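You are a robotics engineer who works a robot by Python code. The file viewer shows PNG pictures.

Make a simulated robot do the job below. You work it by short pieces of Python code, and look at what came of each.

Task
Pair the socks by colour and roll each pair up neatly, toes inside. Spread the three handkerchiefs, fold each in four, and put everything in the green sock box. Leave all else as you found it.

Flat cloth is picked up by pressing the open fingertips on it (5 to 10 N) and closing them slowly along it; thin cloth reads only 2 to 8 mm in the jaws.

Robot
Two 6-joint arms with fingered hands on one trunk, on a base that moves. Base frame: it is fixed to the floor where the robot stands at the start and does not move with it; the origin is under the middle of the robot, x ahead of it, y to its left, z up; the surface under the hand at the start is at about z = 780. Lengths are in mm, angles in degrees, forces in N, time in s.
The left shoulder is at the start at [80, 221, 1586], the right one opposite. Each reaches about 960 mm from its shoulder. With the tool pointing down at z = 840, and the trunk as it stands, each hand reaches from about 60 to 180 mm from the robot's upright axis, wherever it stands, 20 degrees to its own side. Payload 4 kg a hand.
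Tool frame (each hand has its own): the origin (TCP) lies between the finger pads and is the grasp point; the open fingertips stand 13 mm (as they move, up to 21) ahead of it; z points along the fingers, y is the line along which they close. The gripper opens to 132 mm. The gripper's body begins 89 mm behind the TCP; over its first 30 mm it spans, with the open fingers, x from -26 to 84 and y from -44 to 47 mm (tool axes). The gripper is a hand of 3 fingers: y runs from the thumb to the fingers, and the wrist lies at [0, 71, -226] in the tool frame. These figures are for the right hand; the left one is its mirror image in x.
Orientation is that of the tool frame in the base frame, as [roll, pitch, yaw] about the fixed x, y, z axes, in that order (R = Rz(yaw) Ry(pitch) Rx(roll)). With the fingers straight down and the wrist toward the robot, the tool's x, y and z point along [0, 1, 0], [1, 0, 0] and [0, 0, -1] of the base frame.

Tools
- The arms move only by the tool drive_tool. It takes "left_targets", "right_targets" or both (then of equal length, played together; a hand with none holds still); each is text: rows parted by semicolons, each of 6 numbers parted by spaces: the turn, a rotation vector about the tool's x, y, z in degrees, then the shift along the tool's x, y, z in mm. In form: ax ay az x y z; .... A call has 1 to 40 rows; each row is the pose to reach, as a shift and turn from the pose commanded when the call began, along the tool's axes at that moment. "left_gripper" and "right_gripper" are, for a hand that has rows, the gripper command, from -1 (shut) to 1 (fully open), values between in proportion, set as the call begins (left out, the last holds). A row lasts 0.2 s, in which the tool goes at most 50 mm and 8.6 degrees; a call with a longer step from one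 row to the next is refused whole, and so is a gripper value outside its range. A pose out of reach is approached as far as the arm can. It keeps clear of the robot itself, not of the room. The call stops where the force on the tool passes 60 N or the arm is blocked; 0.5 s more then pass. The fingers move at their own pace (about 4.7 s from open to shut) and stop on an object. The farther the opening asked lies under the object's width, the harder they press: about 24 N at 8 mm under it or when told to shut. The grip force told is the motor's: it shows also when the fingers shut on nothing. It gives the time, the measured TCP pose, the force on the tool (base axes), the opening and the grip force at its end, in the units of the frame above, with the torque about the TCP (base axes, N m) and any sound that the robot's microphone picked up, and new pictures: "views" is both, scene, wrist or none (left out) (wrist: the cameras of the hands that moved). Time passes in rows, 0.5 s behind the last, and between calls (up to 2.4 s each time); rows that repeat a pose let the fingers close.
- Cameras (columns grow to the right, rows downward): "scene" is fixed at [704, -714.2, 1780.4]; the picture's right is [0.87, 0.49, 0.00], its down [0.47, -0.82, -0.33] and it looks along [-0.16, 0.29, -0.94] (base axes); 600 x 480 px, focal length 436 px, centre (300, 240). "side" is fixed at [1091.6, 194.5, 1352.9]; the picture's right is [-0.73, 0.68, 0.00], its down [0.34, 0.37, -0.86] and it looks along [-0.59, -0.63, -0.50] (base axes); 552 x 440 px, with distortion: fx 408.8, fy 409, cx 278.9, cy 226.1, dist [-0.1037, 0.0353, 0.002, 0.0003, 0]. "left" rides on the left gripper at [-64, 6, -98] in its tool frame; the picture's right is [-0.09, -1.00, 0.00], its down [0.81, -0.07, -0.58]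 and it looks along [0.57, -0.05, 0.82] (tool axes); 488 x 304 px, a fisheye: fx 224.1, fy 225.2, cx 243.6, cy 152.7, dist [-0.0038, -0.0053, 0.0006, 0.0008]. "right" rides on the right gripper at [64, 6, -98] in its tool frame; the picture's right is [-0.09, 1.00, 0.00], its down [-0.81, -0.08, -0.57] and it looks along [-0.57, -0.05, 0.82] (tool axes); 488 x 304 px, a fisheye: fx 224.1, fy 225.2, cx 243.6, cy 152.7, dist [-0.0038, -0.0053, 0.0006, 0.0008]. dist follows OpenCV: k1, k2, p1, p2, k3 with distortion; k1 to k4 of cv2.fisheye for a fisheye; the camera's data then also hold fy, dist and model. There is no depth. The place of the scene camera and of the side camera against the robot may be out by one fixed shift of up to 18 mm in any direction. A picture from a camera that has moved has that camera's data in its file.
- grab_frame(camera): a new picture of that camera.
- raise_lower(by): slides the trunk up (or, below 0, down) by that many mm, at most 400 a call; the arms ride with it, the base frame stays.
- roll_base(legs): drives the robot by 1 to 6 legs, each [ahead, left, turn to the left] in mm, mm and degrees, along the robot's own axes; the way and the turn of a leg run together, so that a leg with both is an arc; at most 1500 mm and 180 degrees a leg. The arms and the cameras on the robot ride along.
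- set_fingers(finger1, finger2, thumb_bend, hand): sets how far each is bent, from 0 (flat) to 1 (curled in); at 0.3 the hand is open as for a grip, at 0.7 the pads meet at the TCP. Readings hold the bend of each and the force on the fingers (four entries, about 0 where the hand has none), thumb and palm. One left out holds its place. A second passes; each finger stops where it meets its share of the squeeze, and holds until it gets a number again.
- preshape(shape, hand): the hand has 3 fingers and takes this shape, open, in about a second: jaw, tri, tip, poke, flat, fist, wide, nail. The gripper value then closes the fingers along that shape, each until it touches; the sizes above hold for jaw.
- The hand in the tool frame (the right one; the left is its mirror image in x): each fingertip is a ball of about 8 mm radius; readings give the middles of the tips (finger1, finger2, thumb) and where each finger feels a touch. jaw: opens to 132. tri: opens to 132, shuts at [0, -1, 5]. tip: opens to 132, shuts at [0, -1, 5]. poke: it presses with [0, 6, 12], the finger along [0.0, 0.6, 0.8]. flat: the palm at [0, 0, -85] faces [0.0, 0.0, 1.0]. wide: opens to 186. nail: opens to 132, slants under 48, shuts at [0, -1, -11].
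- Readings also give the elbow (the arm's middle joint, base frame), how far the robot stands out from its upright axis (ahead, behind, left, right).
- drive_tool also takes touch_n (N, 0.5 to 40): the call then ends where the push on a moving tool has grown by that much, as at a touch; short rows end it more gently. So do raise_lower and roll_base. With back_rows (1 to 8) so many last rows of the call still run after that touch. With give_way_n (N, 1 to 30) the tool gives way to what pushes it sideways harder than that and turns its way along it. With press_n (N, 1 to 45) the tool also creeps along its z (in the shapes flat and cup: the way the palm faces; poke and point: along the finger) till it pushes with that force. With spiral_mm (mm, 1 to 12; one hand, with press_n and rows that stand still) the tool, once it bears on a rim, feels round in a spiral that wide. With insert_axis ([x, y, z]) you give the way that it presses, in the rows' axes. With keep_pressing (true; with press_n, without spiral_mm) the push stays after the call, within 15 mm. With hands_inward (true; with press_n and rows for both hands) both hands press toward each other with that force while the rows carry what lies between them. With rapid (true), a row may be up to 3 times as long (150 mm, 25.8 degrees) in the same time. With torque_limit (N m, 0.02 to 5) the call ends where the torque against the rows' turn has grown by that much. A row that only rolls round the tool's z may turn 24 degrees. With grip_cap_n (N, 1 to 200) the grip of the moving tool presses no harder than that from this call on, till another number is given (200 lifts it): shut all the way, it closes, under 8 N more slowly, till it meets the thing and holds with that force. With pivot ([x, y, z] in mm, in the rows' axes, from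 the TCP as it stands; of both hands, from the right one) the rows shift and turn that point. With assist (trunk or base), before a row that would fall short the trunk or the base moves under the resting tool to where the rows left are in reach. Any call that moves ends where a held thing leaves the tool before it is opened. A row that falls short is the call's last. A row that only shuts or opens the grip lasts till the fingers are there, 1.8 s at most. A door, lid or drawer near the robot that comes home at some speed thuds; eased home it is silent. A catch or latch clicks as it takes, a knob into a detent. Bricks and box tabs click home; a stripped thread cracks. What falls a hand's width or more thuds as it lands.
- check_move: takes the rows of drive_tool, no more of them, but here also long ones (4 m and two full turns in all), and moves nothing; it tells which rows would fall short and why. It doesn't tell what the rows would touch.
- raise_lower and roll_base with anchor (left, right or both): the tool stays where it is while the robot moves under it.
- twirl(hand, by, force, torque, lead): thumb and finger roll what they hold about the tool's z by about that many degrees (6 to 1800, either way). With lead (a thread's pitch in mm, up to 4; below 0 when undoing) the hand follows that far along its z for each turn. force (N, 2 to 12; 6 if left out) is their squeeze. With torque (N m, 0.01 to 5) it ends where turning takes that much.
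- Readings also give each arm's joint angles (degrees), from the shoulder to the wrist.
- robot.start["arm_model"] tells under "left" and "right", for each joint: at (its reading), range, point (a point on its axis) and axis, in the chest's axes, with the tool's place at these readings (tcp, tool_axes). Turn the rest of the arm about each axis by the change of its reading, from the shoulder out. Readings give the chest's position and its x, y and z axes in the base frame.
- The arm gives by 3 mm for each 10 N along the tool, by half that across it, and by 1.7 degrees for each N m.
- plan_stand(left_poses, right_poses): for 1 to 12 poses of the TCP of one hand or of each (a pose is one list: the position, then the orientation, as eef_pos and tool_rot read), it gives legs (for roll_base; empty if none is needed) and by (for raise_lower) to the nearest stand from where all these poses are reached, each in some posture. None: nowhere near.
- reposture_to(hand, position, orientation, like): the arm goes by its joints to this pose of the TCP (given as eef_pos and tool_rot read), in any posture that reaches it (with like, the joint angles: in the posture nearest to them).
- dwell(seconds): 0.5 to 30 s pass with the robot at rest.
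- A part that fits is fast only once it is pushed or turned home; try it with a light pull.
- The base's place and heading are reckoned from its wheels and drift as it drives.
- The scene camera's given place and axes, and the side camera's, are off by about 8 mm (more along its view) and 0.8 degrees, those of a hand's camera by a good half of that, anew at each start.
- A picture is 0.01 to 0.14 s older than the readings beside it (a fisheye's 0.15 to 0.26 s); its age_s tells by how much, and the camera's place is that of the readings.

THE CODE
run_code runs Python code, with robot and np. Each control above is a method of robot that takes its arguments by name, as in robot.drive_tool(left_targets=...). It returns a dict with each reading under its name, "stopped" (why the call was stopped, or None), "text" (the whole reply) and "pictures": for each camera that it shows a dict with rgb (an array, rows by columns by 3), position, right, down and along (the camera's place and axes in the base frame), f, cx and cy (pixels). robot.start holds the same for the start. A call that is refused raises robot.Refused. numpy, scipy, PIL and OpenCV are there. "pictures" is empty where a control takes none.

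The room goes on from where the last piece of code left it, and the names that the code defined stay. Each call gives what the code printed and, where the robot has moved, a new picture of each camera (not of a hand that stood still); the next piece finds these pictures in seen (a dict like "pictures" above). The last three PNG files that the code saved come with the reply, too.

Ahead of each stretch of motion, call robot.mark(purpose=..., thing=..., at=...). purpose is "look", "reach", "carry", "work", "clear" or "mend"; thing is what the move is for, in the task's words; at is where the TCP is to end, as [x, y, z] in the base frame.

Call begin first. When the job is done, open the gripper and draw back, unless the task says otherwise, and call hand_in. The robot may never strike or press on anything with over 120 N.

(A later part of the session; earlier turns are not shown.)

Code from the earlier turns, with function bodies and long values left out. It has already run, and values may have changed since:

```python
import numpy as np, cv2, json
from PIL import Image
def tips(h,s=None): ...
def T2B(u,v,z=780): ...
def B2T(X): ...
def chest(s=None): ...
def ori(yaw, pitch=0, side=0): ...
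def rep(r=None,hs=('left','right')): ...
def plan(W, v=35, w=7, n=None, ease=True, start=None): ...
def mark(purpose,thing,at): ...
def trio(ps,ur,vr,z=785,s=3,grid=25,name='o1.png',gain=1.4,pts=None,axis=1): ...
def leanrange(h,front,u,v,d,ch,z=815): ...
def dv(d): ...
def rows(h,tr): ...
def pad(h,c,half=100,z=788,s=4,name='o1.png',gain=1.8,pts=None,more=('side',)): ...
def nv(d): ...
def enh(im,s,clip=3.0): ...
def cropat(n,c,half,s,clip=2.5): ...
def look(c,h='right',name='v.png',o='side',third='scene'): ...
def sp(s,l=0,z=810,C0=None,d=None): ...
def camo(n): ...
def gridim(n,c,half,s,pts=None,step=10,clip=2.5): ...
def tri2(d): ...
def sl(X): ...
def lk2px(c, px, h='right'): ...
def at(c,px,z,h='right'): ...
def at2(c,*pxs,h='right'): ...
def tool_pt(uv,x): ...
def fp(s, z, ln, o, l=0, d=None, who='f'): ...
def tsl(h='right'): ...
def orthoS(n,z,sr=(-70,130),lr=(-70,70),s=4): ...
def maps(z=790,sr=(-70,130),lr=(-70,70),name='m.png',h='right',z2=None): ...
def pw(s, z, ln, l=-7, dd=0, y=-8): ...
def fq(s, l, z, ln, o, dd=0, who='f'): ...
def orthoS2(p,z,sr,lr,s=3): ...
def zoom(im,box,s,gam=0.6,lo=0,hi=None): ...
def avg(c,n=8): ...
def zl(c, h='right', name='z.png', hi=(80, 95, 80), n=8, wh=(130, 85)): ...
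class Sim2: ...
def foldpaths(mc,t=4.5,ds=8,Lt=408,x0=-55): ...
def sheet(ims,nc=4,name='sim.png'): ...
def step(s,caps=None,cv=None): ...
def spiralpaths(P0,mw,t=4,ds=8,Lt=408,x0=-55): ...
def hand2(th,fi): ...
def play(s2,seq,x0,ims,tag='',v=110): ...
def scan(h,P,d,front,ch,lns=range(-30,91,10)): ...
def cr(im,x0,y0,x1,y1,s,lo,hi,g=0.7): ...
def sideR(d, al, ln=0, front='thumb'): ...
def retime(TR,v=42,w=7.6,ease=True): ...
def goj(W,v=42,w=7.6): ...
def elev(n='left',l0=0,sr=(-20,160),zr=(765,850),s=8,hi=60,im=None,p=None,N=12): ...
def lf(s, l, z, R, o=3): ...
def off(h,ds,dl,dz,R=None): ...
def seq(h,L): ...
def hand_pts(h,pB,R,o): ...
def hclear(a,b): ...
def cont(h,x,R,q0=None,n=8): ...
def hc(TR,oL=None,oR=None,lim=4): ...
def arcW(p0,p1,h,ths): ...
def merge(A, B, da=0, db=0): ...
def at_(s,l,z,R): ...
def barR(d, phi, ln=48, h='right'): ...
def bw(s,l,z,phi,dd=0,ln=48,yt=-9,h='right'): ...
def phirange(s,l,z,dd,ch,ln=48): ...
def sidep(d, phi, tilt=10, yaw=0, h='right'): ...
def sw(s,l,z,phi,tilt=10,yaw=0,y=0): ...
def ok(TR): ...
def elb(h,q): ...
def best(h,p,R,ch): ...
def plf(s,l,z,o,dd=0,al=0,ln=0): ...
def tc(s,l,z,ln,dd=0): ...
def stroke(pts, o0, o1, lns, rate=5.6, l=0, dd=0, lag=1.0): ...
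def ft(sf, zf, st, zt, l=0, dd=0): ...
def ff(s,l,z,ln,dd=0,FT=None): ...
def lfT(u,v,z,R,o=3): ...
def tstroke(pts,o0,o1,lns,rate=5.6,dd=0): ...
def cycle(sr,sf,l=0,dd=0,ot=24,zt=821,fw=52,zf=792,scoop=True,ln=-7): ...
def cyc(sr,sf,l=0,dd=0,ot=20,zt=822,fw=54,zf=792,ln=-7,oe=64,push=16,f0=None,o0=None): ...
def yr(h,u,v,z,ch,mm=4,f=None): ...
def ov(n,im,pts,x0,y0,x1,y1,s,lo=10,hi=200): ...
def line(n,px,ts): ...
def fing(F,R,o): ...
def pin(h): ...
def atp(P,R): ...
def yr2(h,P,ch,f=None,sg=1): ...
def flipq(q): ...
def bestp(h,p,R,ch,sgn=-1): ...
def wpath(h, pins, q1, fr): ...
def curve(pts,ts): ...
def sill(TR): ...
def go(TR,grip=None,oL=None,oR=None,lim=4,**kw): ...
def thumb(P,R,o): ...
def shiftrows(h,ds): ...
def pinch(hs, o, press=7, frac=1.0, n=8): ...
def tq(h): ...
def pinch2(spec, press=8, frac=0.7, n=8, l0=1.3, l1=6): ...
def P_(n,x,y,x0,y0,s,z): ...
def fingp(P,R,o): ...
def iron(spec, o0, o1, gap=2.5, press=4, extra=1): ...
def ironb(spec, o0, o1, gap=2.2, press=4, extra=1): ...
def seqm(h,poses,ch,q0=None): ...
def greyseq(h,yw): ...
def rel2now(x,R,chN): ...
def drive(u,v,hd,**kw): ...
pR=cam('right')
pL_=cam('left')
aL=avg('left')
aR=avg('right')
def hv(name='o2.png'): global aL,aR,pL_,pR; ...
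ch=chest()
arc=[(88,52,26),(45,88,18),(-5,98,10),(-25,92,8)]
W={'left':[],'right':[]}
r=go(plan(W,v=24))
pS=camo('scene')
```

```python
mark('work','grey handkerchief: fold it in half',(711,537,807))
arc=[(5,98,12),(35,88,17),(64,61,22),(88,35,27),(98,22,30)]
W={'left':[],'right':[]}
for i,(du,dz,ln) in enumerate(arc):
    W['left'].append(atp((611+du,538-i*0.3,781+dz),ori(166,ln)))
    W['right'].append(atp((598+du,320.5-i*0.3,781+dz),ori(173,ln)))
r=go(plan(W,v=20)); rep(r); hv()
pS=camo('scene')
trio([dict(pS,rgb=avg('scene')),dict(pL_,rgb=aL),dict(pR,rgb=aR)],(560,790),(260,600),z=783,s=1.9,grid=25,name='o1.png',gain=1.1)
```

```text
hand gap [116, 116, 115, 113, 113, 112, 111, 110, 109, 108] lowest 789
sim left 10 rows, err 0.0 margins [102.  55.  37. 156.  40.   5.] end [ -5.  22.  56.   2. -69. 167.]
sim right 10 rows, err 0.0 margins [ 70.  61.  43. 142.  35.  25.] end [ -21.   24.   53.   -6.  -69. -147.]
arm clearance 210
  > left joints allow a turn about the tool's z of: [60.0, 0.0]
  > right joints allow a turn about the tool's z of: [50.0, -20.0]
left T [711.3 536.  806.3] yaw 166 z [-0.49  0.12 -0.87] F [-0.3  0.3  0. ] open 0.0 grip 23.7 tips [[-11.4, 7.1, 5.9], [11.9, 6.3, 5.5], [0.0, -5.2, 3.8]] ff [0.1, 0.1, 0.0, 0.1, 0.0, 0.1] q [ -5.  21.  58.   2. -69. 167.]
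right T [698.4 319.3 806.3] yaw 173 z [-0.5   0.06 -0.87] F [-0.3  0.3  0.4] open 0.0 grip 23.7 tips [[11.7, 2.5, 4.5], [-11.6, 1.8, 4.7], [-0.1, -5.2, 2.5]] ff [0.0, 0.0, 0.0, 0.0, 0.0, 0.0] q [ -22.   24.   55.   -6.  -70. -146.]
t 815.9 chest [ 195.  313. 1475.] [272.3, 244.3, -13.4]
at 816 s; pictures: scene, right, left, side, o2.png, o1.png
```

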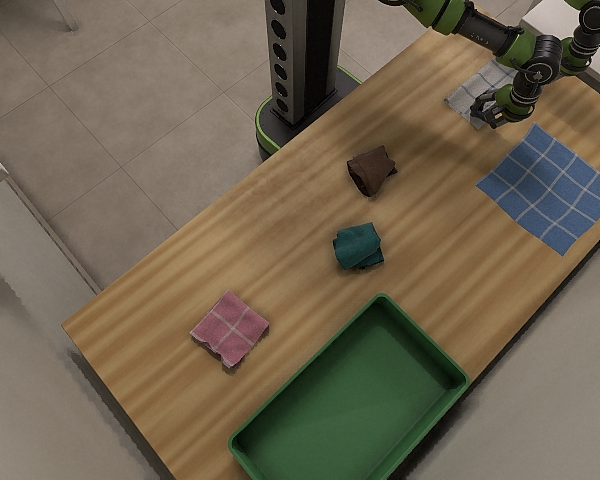

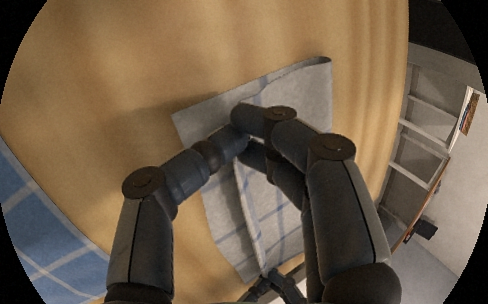

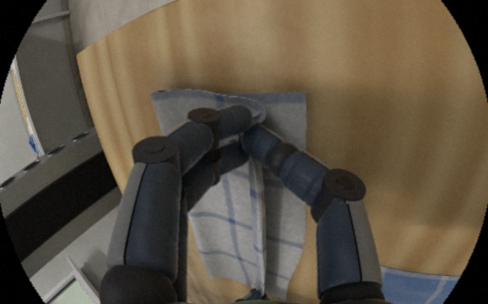

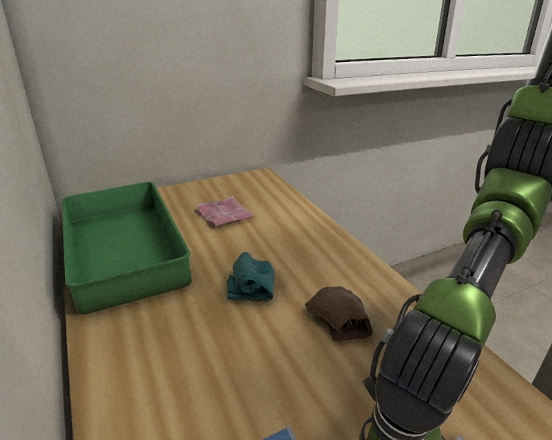

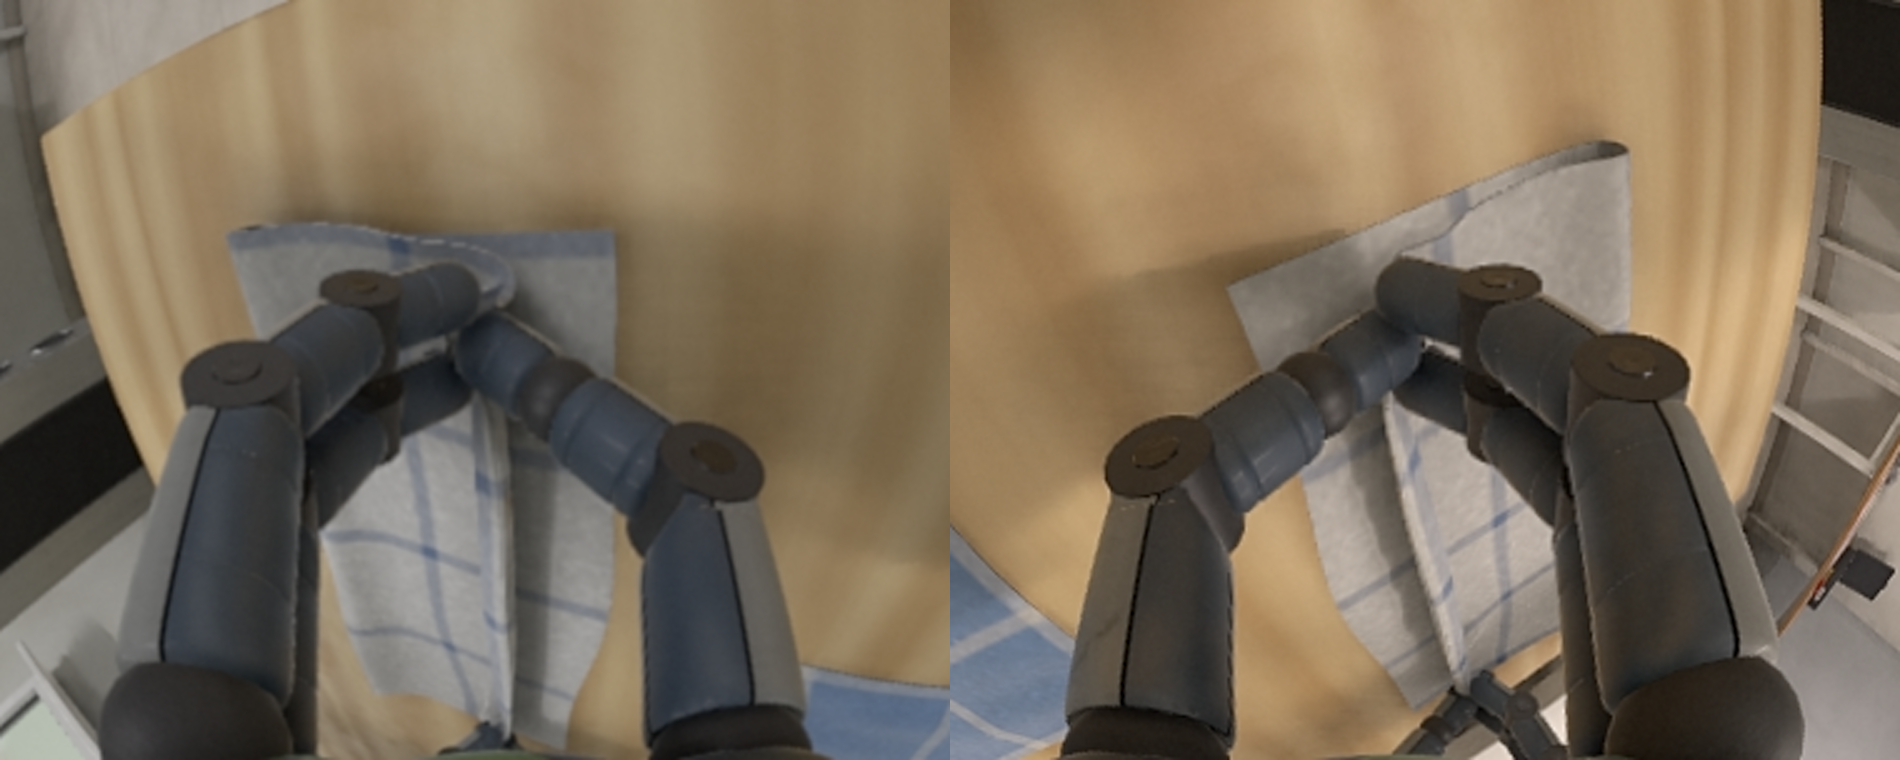

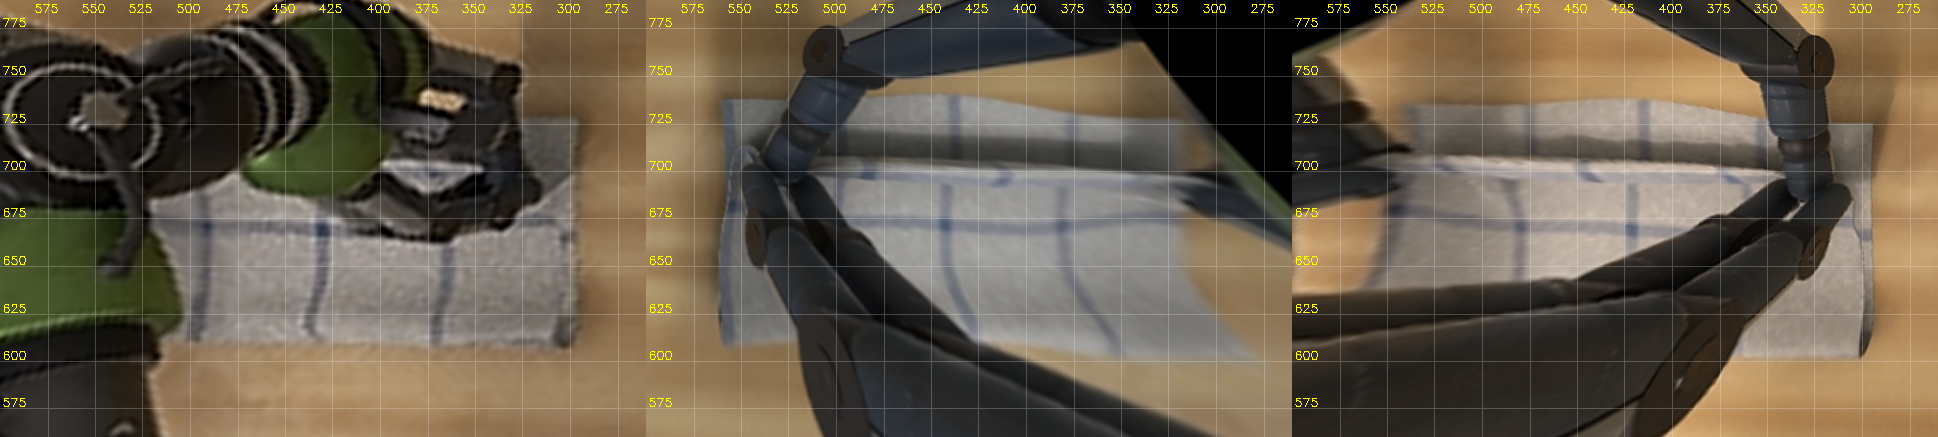

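```python
def brush(spec,L=42,zb=797,o1=24,ln0=30,up=((7,6),(11,20),(13,38)),**kw):
    # spec {hand:yaw}; open while setting the hand upright, then the fingers sweep L mm toward the thumb's side
    TR={}; n0=int(np.ceil((ln0+3)/6.5)); 
    for h,yw in spec.items():
        F=B2T((tips(h)[0]+tips(h)[1])/2); d=kw.get('dir',{}).get(h,yw+180); d=np.array([np.cos(np.radians(d)),np.sin(np.radians(d)),0]); TR[h]=[]
        pts=[]
        for i in range(n0):
            ln=ln0-(ln0+3)*(i+1)/n0; o=min(o1,max(0,5.6*(i+1)-2.5)); pts.append((5*((i+1)/n0)**2,max(zb,zb-2+(o+16)*np.sin(np.radians(ln))+ (2 if i<n0-1 else 0)),ln,o))
        k=int(np.ceil((L-5)/8))
        for i in range(k): pts.append((5+(L-5)*(i+1)/k,zb,-5,o1))
        for a,b in up: pts.append((L+a,zb+b,-5,o1))
        for s_,z,ln,o in pts:
            R=ori(yw,ln); P=F+d*s_; P[2]=z; TR[h].append((T2B(*fingp(P,R,o)[0]),R))
    return go(TR,grip={h:o1 for h in spec},oL=20,oR=20)
mark('work','grey handkerchief: lay the hem flat and let go',(780,530,840))
r=brush({'left':167,'right':173},L=44,dir={'left':-3,'right':-3}); rep(r); hv()
pS=camo('scene')
trio([dict(pS,rgb=avg('scene')),dict(pL_,rgb=aL),dict(pR,rgb=aR)],(560,790),(260,600),z=782,s=1.9,grid=25,name='o1.png',gain=1.1)
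```

```text
hand gap [111, 112, 114, 115, 117, 119, 120, 120, 120, 120, 120, 120, 120, 120] lowest 784
sim left 14 rows, err 0.3 margins [102.  68.  61. 148.  49.   5.] end [ -2.   8.  80.  14. -45. 159.]
sim right 14 rows, err 0.3 margins [ 77.  74.  57. 128.  48.  27.] end [ -26.   12.   75.  -32.  -53. -131.]
arm clearance 212
  > left joints allow a turn about the tool's z of: [340.0, 0.0]
  > right joints allow a turn about the tool's z of: [320.0, -20.0]
left T [778.2 530.3 841.8] yaw 167 z [ 0.08 -0.02 -1.  ] F [-0.6  0.7 -0.7] open 24.1 grip 0.0 tips [[-12.0, 20.7, 5.3], [11.9, 20.5, 5.0], [0.1, -20.7, 3.8]] ff [0.0, 0.1, 0.0, 0.0, 0.1, 0.1] q [ -2.   8.  80.  15. -45. 159.]
right T [770.  313.8 841.8] yaw 173 z [ 0.09 -0.01 -1.  ] F [-0.8  1.   0.1] open 25.4 grip 0.1 tips [[12.3, 19.6, 4.8], [-11.7, 19.9, 4.5], [0.1, -21.0, 4.8]] ff [0.1, 0.1, 0.0, 0.0, 0.0, 0.0] q [ -27.   12.   75.  -32.  -53. -131.]
t 819.2 chest [ 194.  312. 1475.] [272.3, 244.3, -13.4]
at 819 s; pictures: scene, right, left, side, o2.png, o1.png
```

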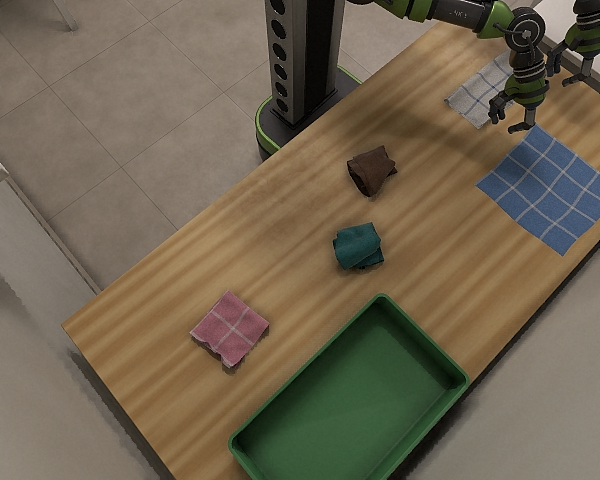

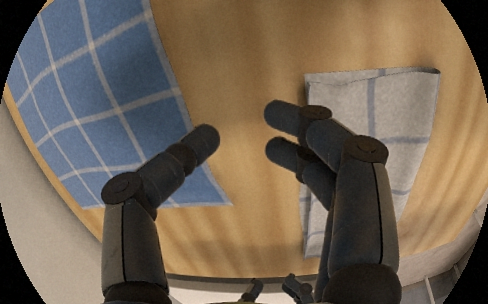

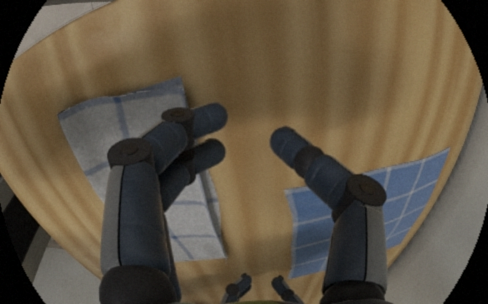

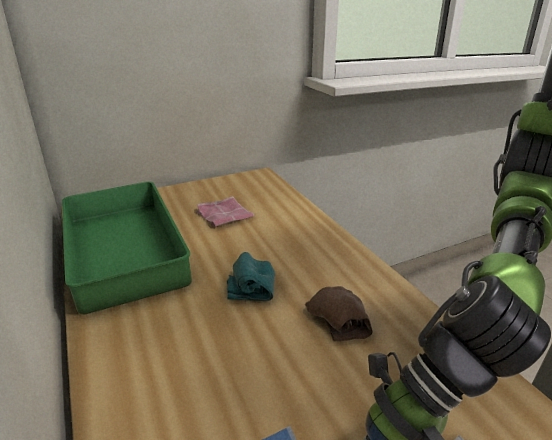

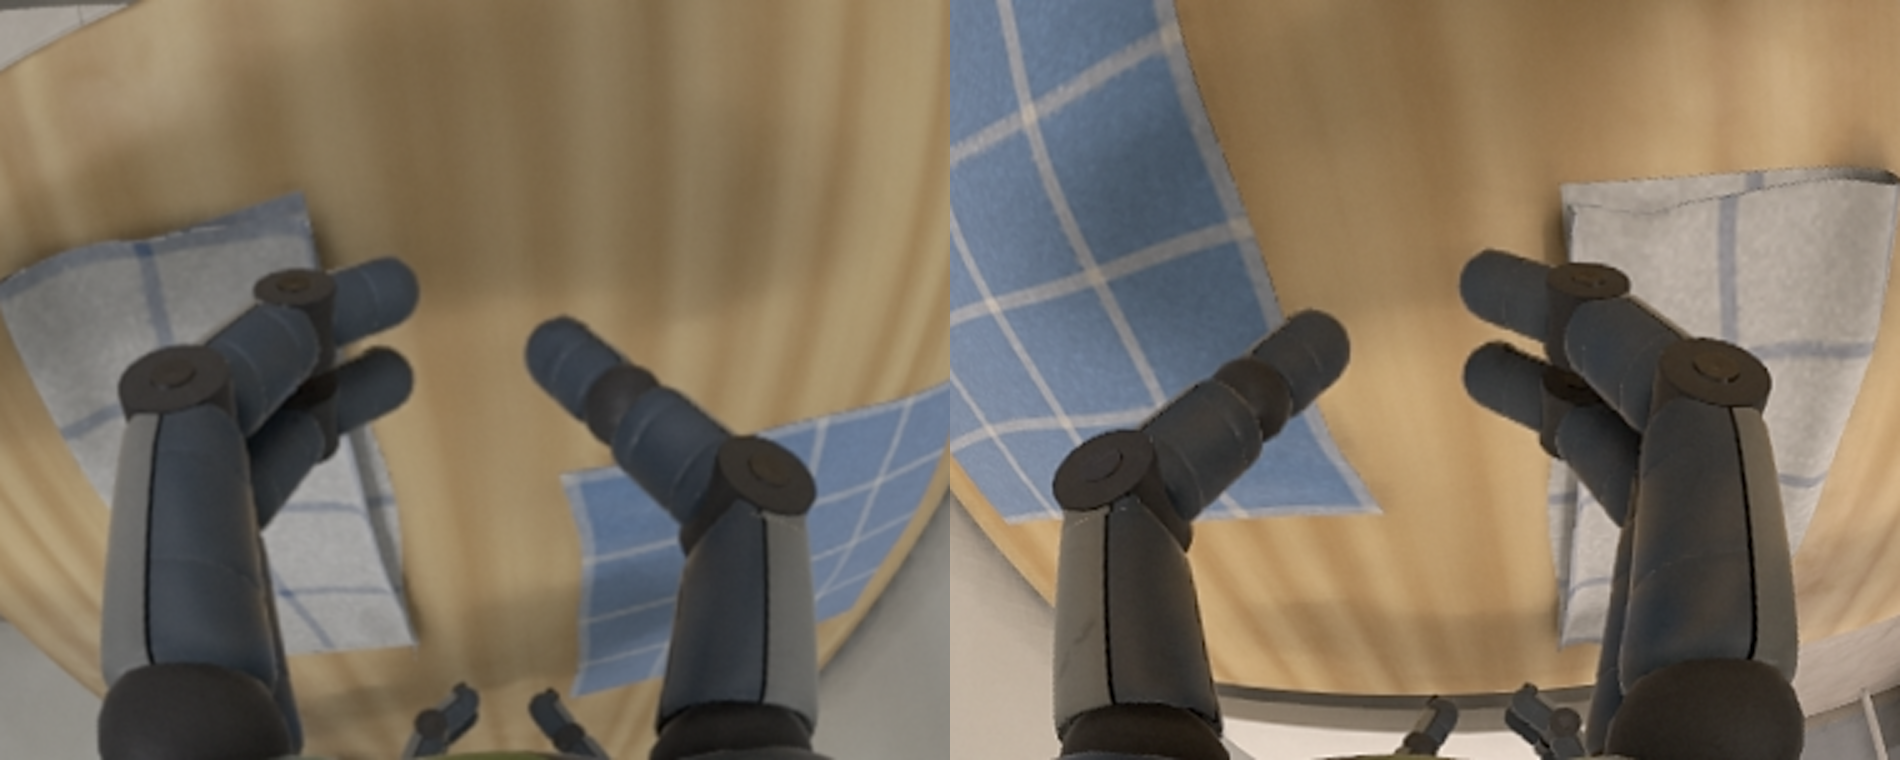

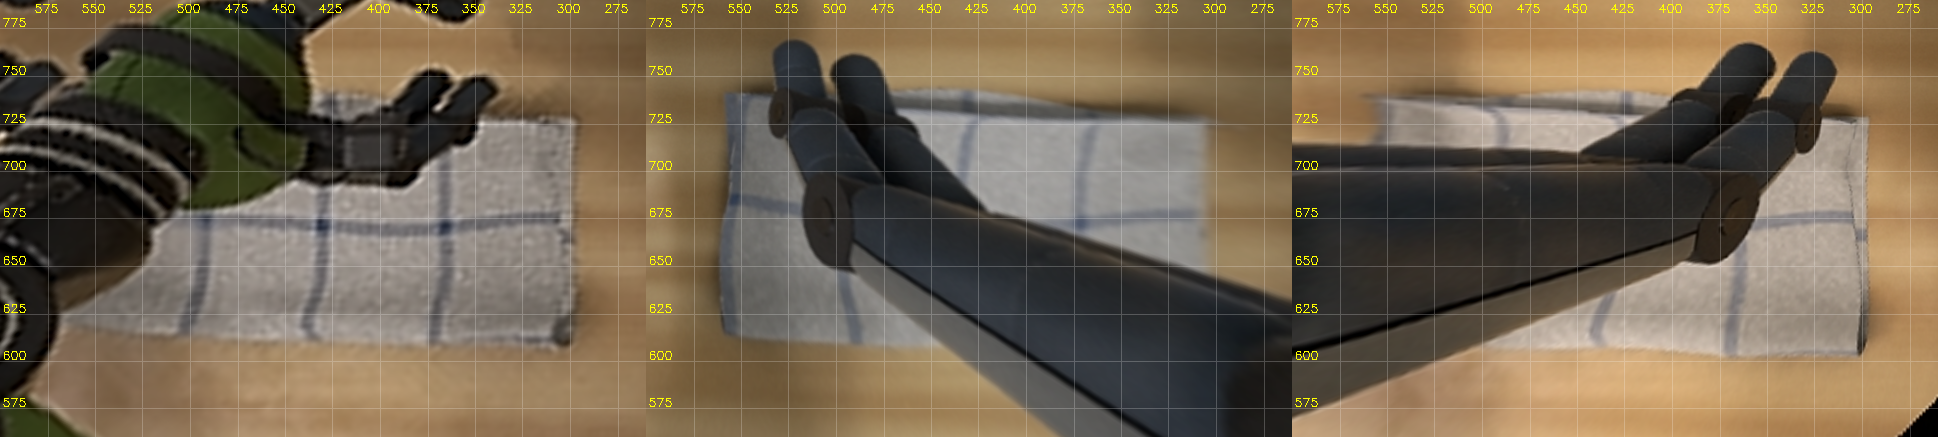

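```python
ch=chest()
for yw in(88,95):
  for vm in(428,480):
    ms,qs=seqm('left',[((677,548,830),ori(yw,0)),((677,548,795),ori(yw,0)),atp((675,vm+20,875),ori(yw,12)),atp((673,vm-60,845),ori(yw,28)),atp((672,vm-98,804),ori(yw,38)),((672,vm-125,800),ori(yw,-5)),((672,vm-170,840),ori(yw,-5))],ch)
    print(yw,vm,ms); print(np.array(qs))
```

```text
88 428 [19, 24, 22, 30, 39, 44, 43]
[[  7.   8.  80.  39. -96.  79.]
 [  7.   9.  72.  39. -91.  75.]
 [-13.   6.  91.  28. -93. 100.]
 [-31.  14.  76.  11. -85. 115.]
 [-39.  23.  53.   2. -76. 123.]
 [-23.  12.  69.  46. -71.  95.]
 [-28.  13.  74.  43. -72. 104.]]
88 480 [19, 24, 18, 28, 36, 39, 38]
[[  7.   8.  80.  39. -96.  79.]
 [  7.   9.  72.  39. -91.  75.]
 [ -6.   6.  92.  28. -97.  94.]
 [-25.  10.  81.  11. -87. 110.]
 [-34.  17.  62.   2. -79. 118.]
 [-16.   9.  72.  46. -76.  91.]
 [-22.  10.  78.  44. -77. 100.]]
95 428 [23, 28, 25, 32, 40, 43, 45]
[[  8.   7.  81.  40. -92.  84.]
 [  8.   8.  74.  40. -87.  80.]
 [-13.   6.  92.  27. -90. 106.]
 [-31.  14.  75.  10. -83. 122.]
 [-38.  25.  50.   2. -74. 130.]
 [-23.  10.  71.  45. -66. 101.]
 [-29.  11.  76.  42. -67. 110.]]
95 480 [23, 28, 21, 29, 37, 40, 40]
[[  8.   7.  81.  40. -92.  84.]
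 [  8.   8.  74.  40. -87.  80.]
 [ -6.   5.  93.  28. -94. 100.]
 [-25.  11.  80.  11. -86. 116.]
 [-33.  19.  60.   2. -78. 125.]
 [-16.   7.  74.  45. -71.  97.]
 [-22.   8.  80.  43. -72. 106.]]
at 819 s; pictures: none, as the robot has not moved
```

```python
mark('reach','grey handkerchief: left end',(678,548,800))
RL=ori(90,-0.5)
W={'left':[((715,546,848),ori(115,-2)),fingp((678,570,822),RL,28),fingp((678,570,798),RL,28)],
   'right':[((735,170,885),ori(172,0)),((700,75,905),ori(168,0)),((695,65,905),ori(167,0))]}
r=go(plan(W,v=36,w=7.5),grip={'left':28}); rep(r); hv()
pS=camo('scene')
trio([dict(pS,rgb=avg('scene')),dict(pL_,rgb=aL),dict(pR,rgb=aR)],(560,790),(260,600),z=782,s=1.9,grid=25,name='o1.png',gain=1.1)
print(np.round([B2T(t) for t in tips('left')],1))
```

```text
hand gap [129, 147, 168, 190, 212, 233, 254, 275, 297, 322, 348, 372, 388, 396] lowest 789
sim left 14 rows, err 0.0 margins [ 99.  73.  65. 123.  21.  18.] end [  8.   9.  74.  40. -92.  77.]
sim right 14 rows, err 0.1 margins [ 81.  60.  40. 133.  53.   3.] end [   6.   -6.  107.   -7.  -62. -169.]
arm clearance 224
  > left joints allow a turn about the tool's z of: [50.0, -80.0]
  > right joints allow a turn about the tool's z of: [100.0, 0.0]
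left T [678.4 548.  803.3] yaw 90 z [ 0.   -0.01 -1.  ] F [-0.2  0.7 -0.3] open 27.4 grip 0.0 tips [[-12.7, 22.5, 4.7], [11.8, 21.7, 4.7], [0.2, -23.1, 3.8]] ff [0.1, 0.0, 0.1, 0.0, 0.1, 0.1] q [  8.   8.  74.  40. -92.  77.]
right T [694.3  64.7 905.4] yaw 167 z [-0.  0. -1.] F [ 0.1  0.3 -0.5] open 25.4 grip 0.1 tips [[12.3, 19.6, 4.8], [-11.7, 19.9, 4.5], [0.1, -21.0, 4.8]] ff [0.0, 0.1, 0.0, 0.0, 0.0, 0.0] q [   6.   -6.  108.   -7.  -62. -169.]
t 822.5 chest [ 193.  312. 1475.] [272.3, 244.3, -13.4]
[[691.1 570.5 798.3]
 [666.6 569.6 798.3]
 [678.3 524.8 799.8]]
at 822 s; pictures: scene, right, left, side, o2.png, o1.png
```

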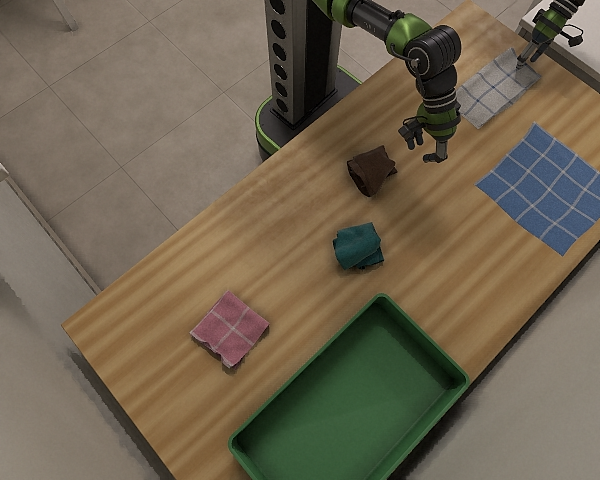

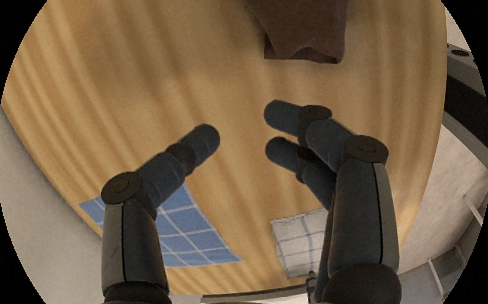

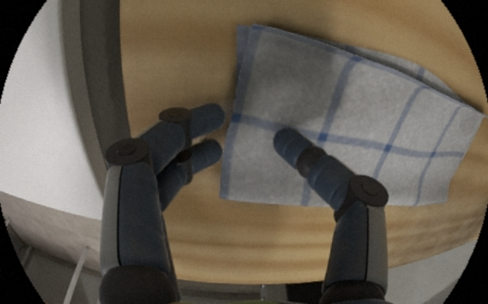

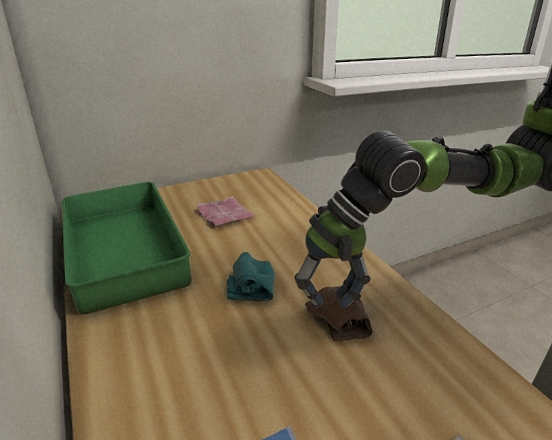

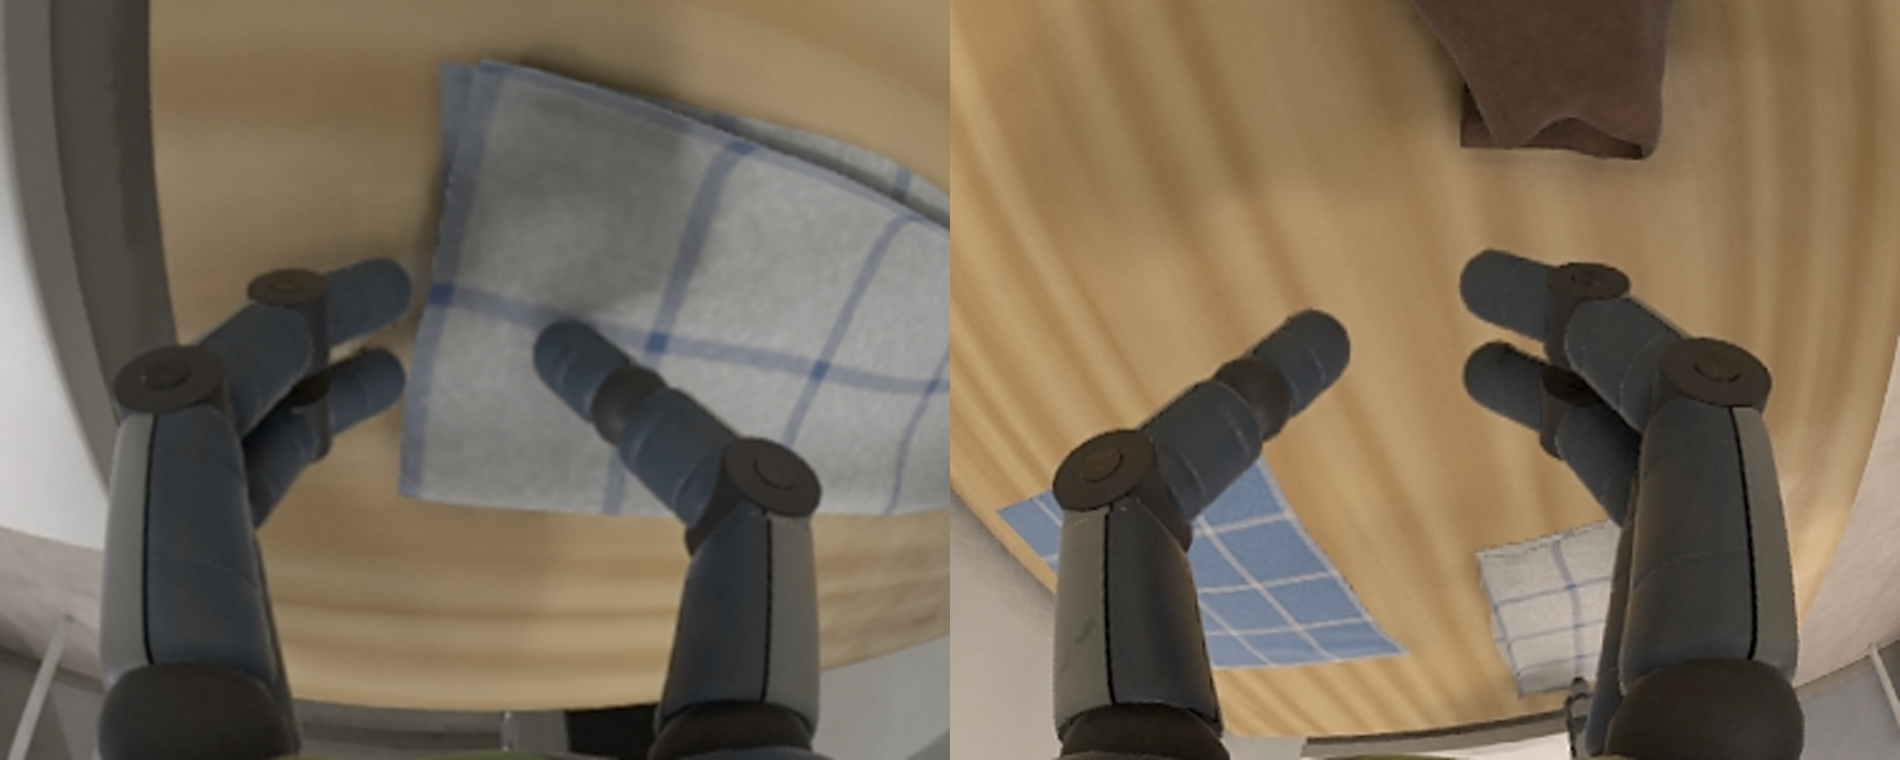

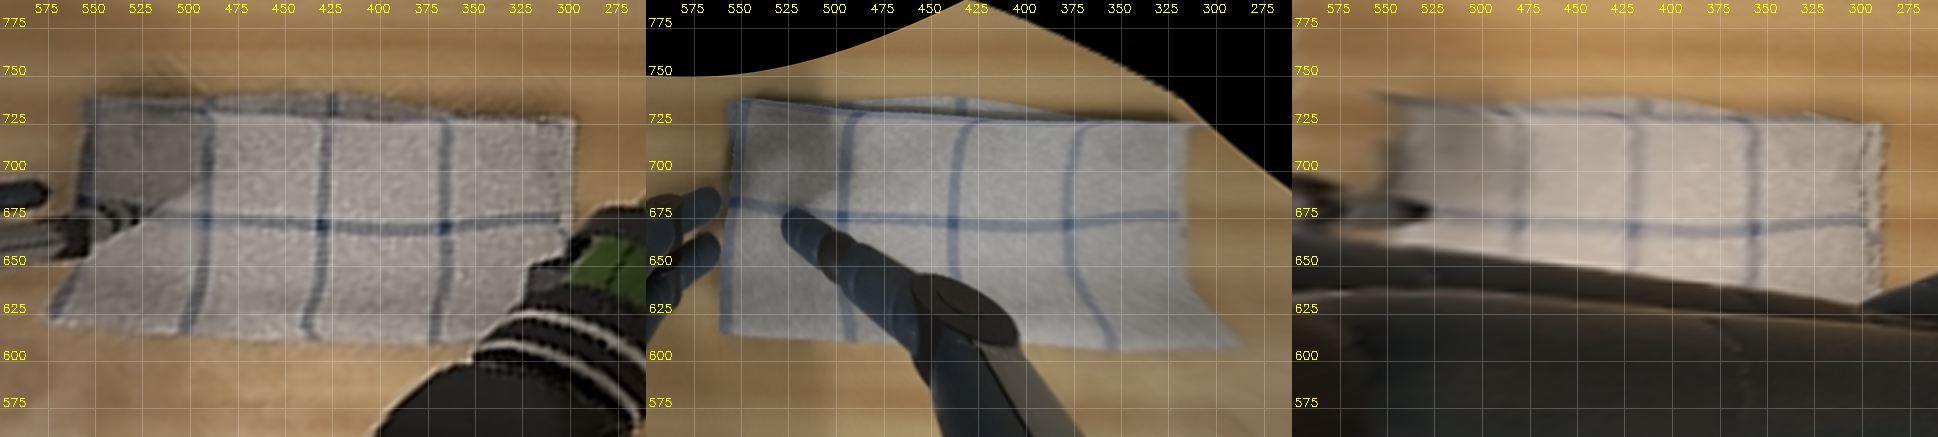

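```python
mark('reach','grey handkerchief: pinch the left end',(678,535,795))
RL=ori(89,-0.5)
r=go(plan({'left':[fingp((677.5,568,791.5),RL,28)]},n=2))
r=pinch2({'left':(89,28)},frac=0.8,l0=-0.3,l1=4,n=7); rep(r,('left',)); hv()
```

```text
hand gap [395, 395] lowest 782
sim left 2 rows, err 0.1 margins [ 99.  75.  70. 124.  24.  96.] end [  7.   9.  72.  39. -91.  76.]
arm clearance 442
sim left 3 rows, err 0.0 margins [100.  75.  70. 125.  24.  96.] end [  7.   9.  72.  39. -91.  76.]
arm clearance 442
{'left': ((array([ 0.223, -0.124, -0.008]), array([-2.2,  1.4, 10.4])), [3.2, 0.3, 0.0, 0.0, 0.1, 0.1])}
sim left 7 rows, err 0.2 margins [100.  75.  70. 125.  25.  94.] end [  4.   9.  73.  37. -89.  78.]
arm clearance 442
  > left joints allow a turn about the tool's z of: [70.0, -80.0]
left T [678.  531.5 794. ] yaw 89 z [ 0.    0.04 -1.  ] F [-1.3 -0.1  5.6] open 0.0 grip 24.0 tips [[-11.8, -0.1, 4.2], [12.4, 2.3, 5.1], [0.3, -9.6, 1.8]] ff [0.0, 0.0, 0.0, 0.0, 0.0, 0.1] q [  4.   8.  74.  37. -89.  78.]
t 826.3 chest [ 193.  311. 1475.] [272.3, 244.3, -13.4]
at 827 s; pictures: scene, left, side, o2.png
```

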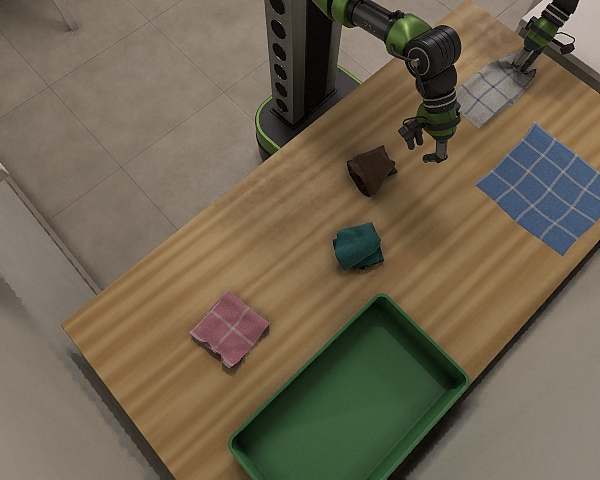

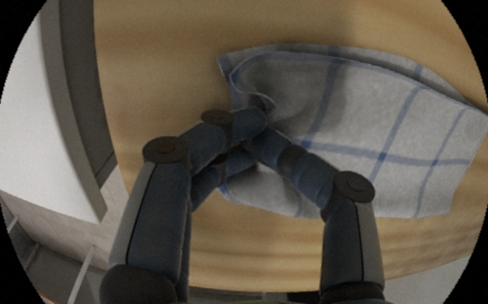

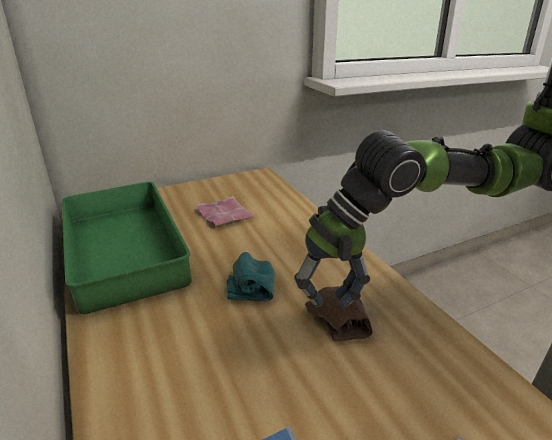

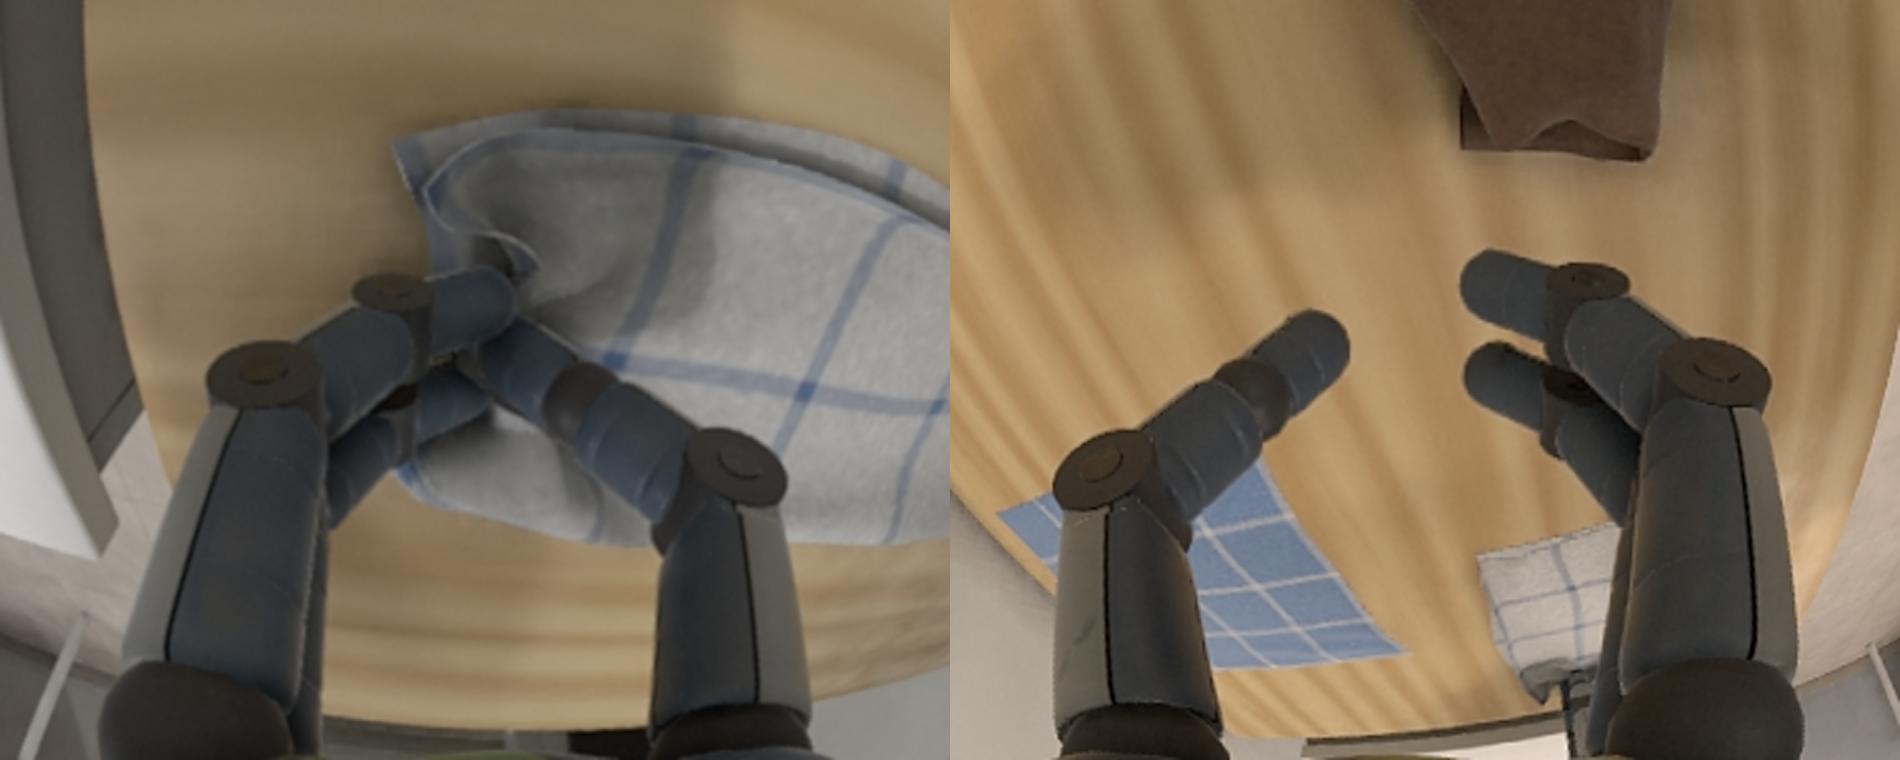

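```python
mark('work','grey handkerchief: fold it in four',(677,505,850))
W={'left':[atp((678,530,812),ori(89,4)),atp((677,508,846),ori(89,8))]}
r=go(plan(W,v=15)); rep(r,('left',)); hv()
pS=camo('scene'); aS=avg('scene')
Image.fromarray(np.concatenate([cr(aS,430,20,570,150,6,0,255,0.8),cr(aR,270,190,375,288,780/98,0,255,0.8)[:780]],1)).save('o1.png')
```

```text
hand gap [377, 374, 370, 363, 351, 340, 333] lowest 784
sim left 7 rows, err 0.2 margins [103.  72.  61. 127.  22.  82.] end [ -2.   6.  86.  32. -93.  90.]
arm clearance 424
  > left joints allow a turn about the tool's z of: [40.0, -70.0]
left T [675.9 507.7 847.2] yaw 89 z [-0.    0.14 -0.99] F [-0.8  0.8 -0.4] open 0.0 grip 23.9 tips [[-11.9, -3.2, 2.3], [12.4, 2.3, 5.1], [0.1, -8.6, 1.8]] ff [0.0, 0.0, 0.0, 0.1, 0.0, 0.0] q [ -2.   6.  87.  32. -93.  90.]
t 828.4 chest [ 193.  312. 1475.] [272.3, 244.3, -13.4]
at 828 s; pictures: scene, left, side, o2.png, o1.png
```

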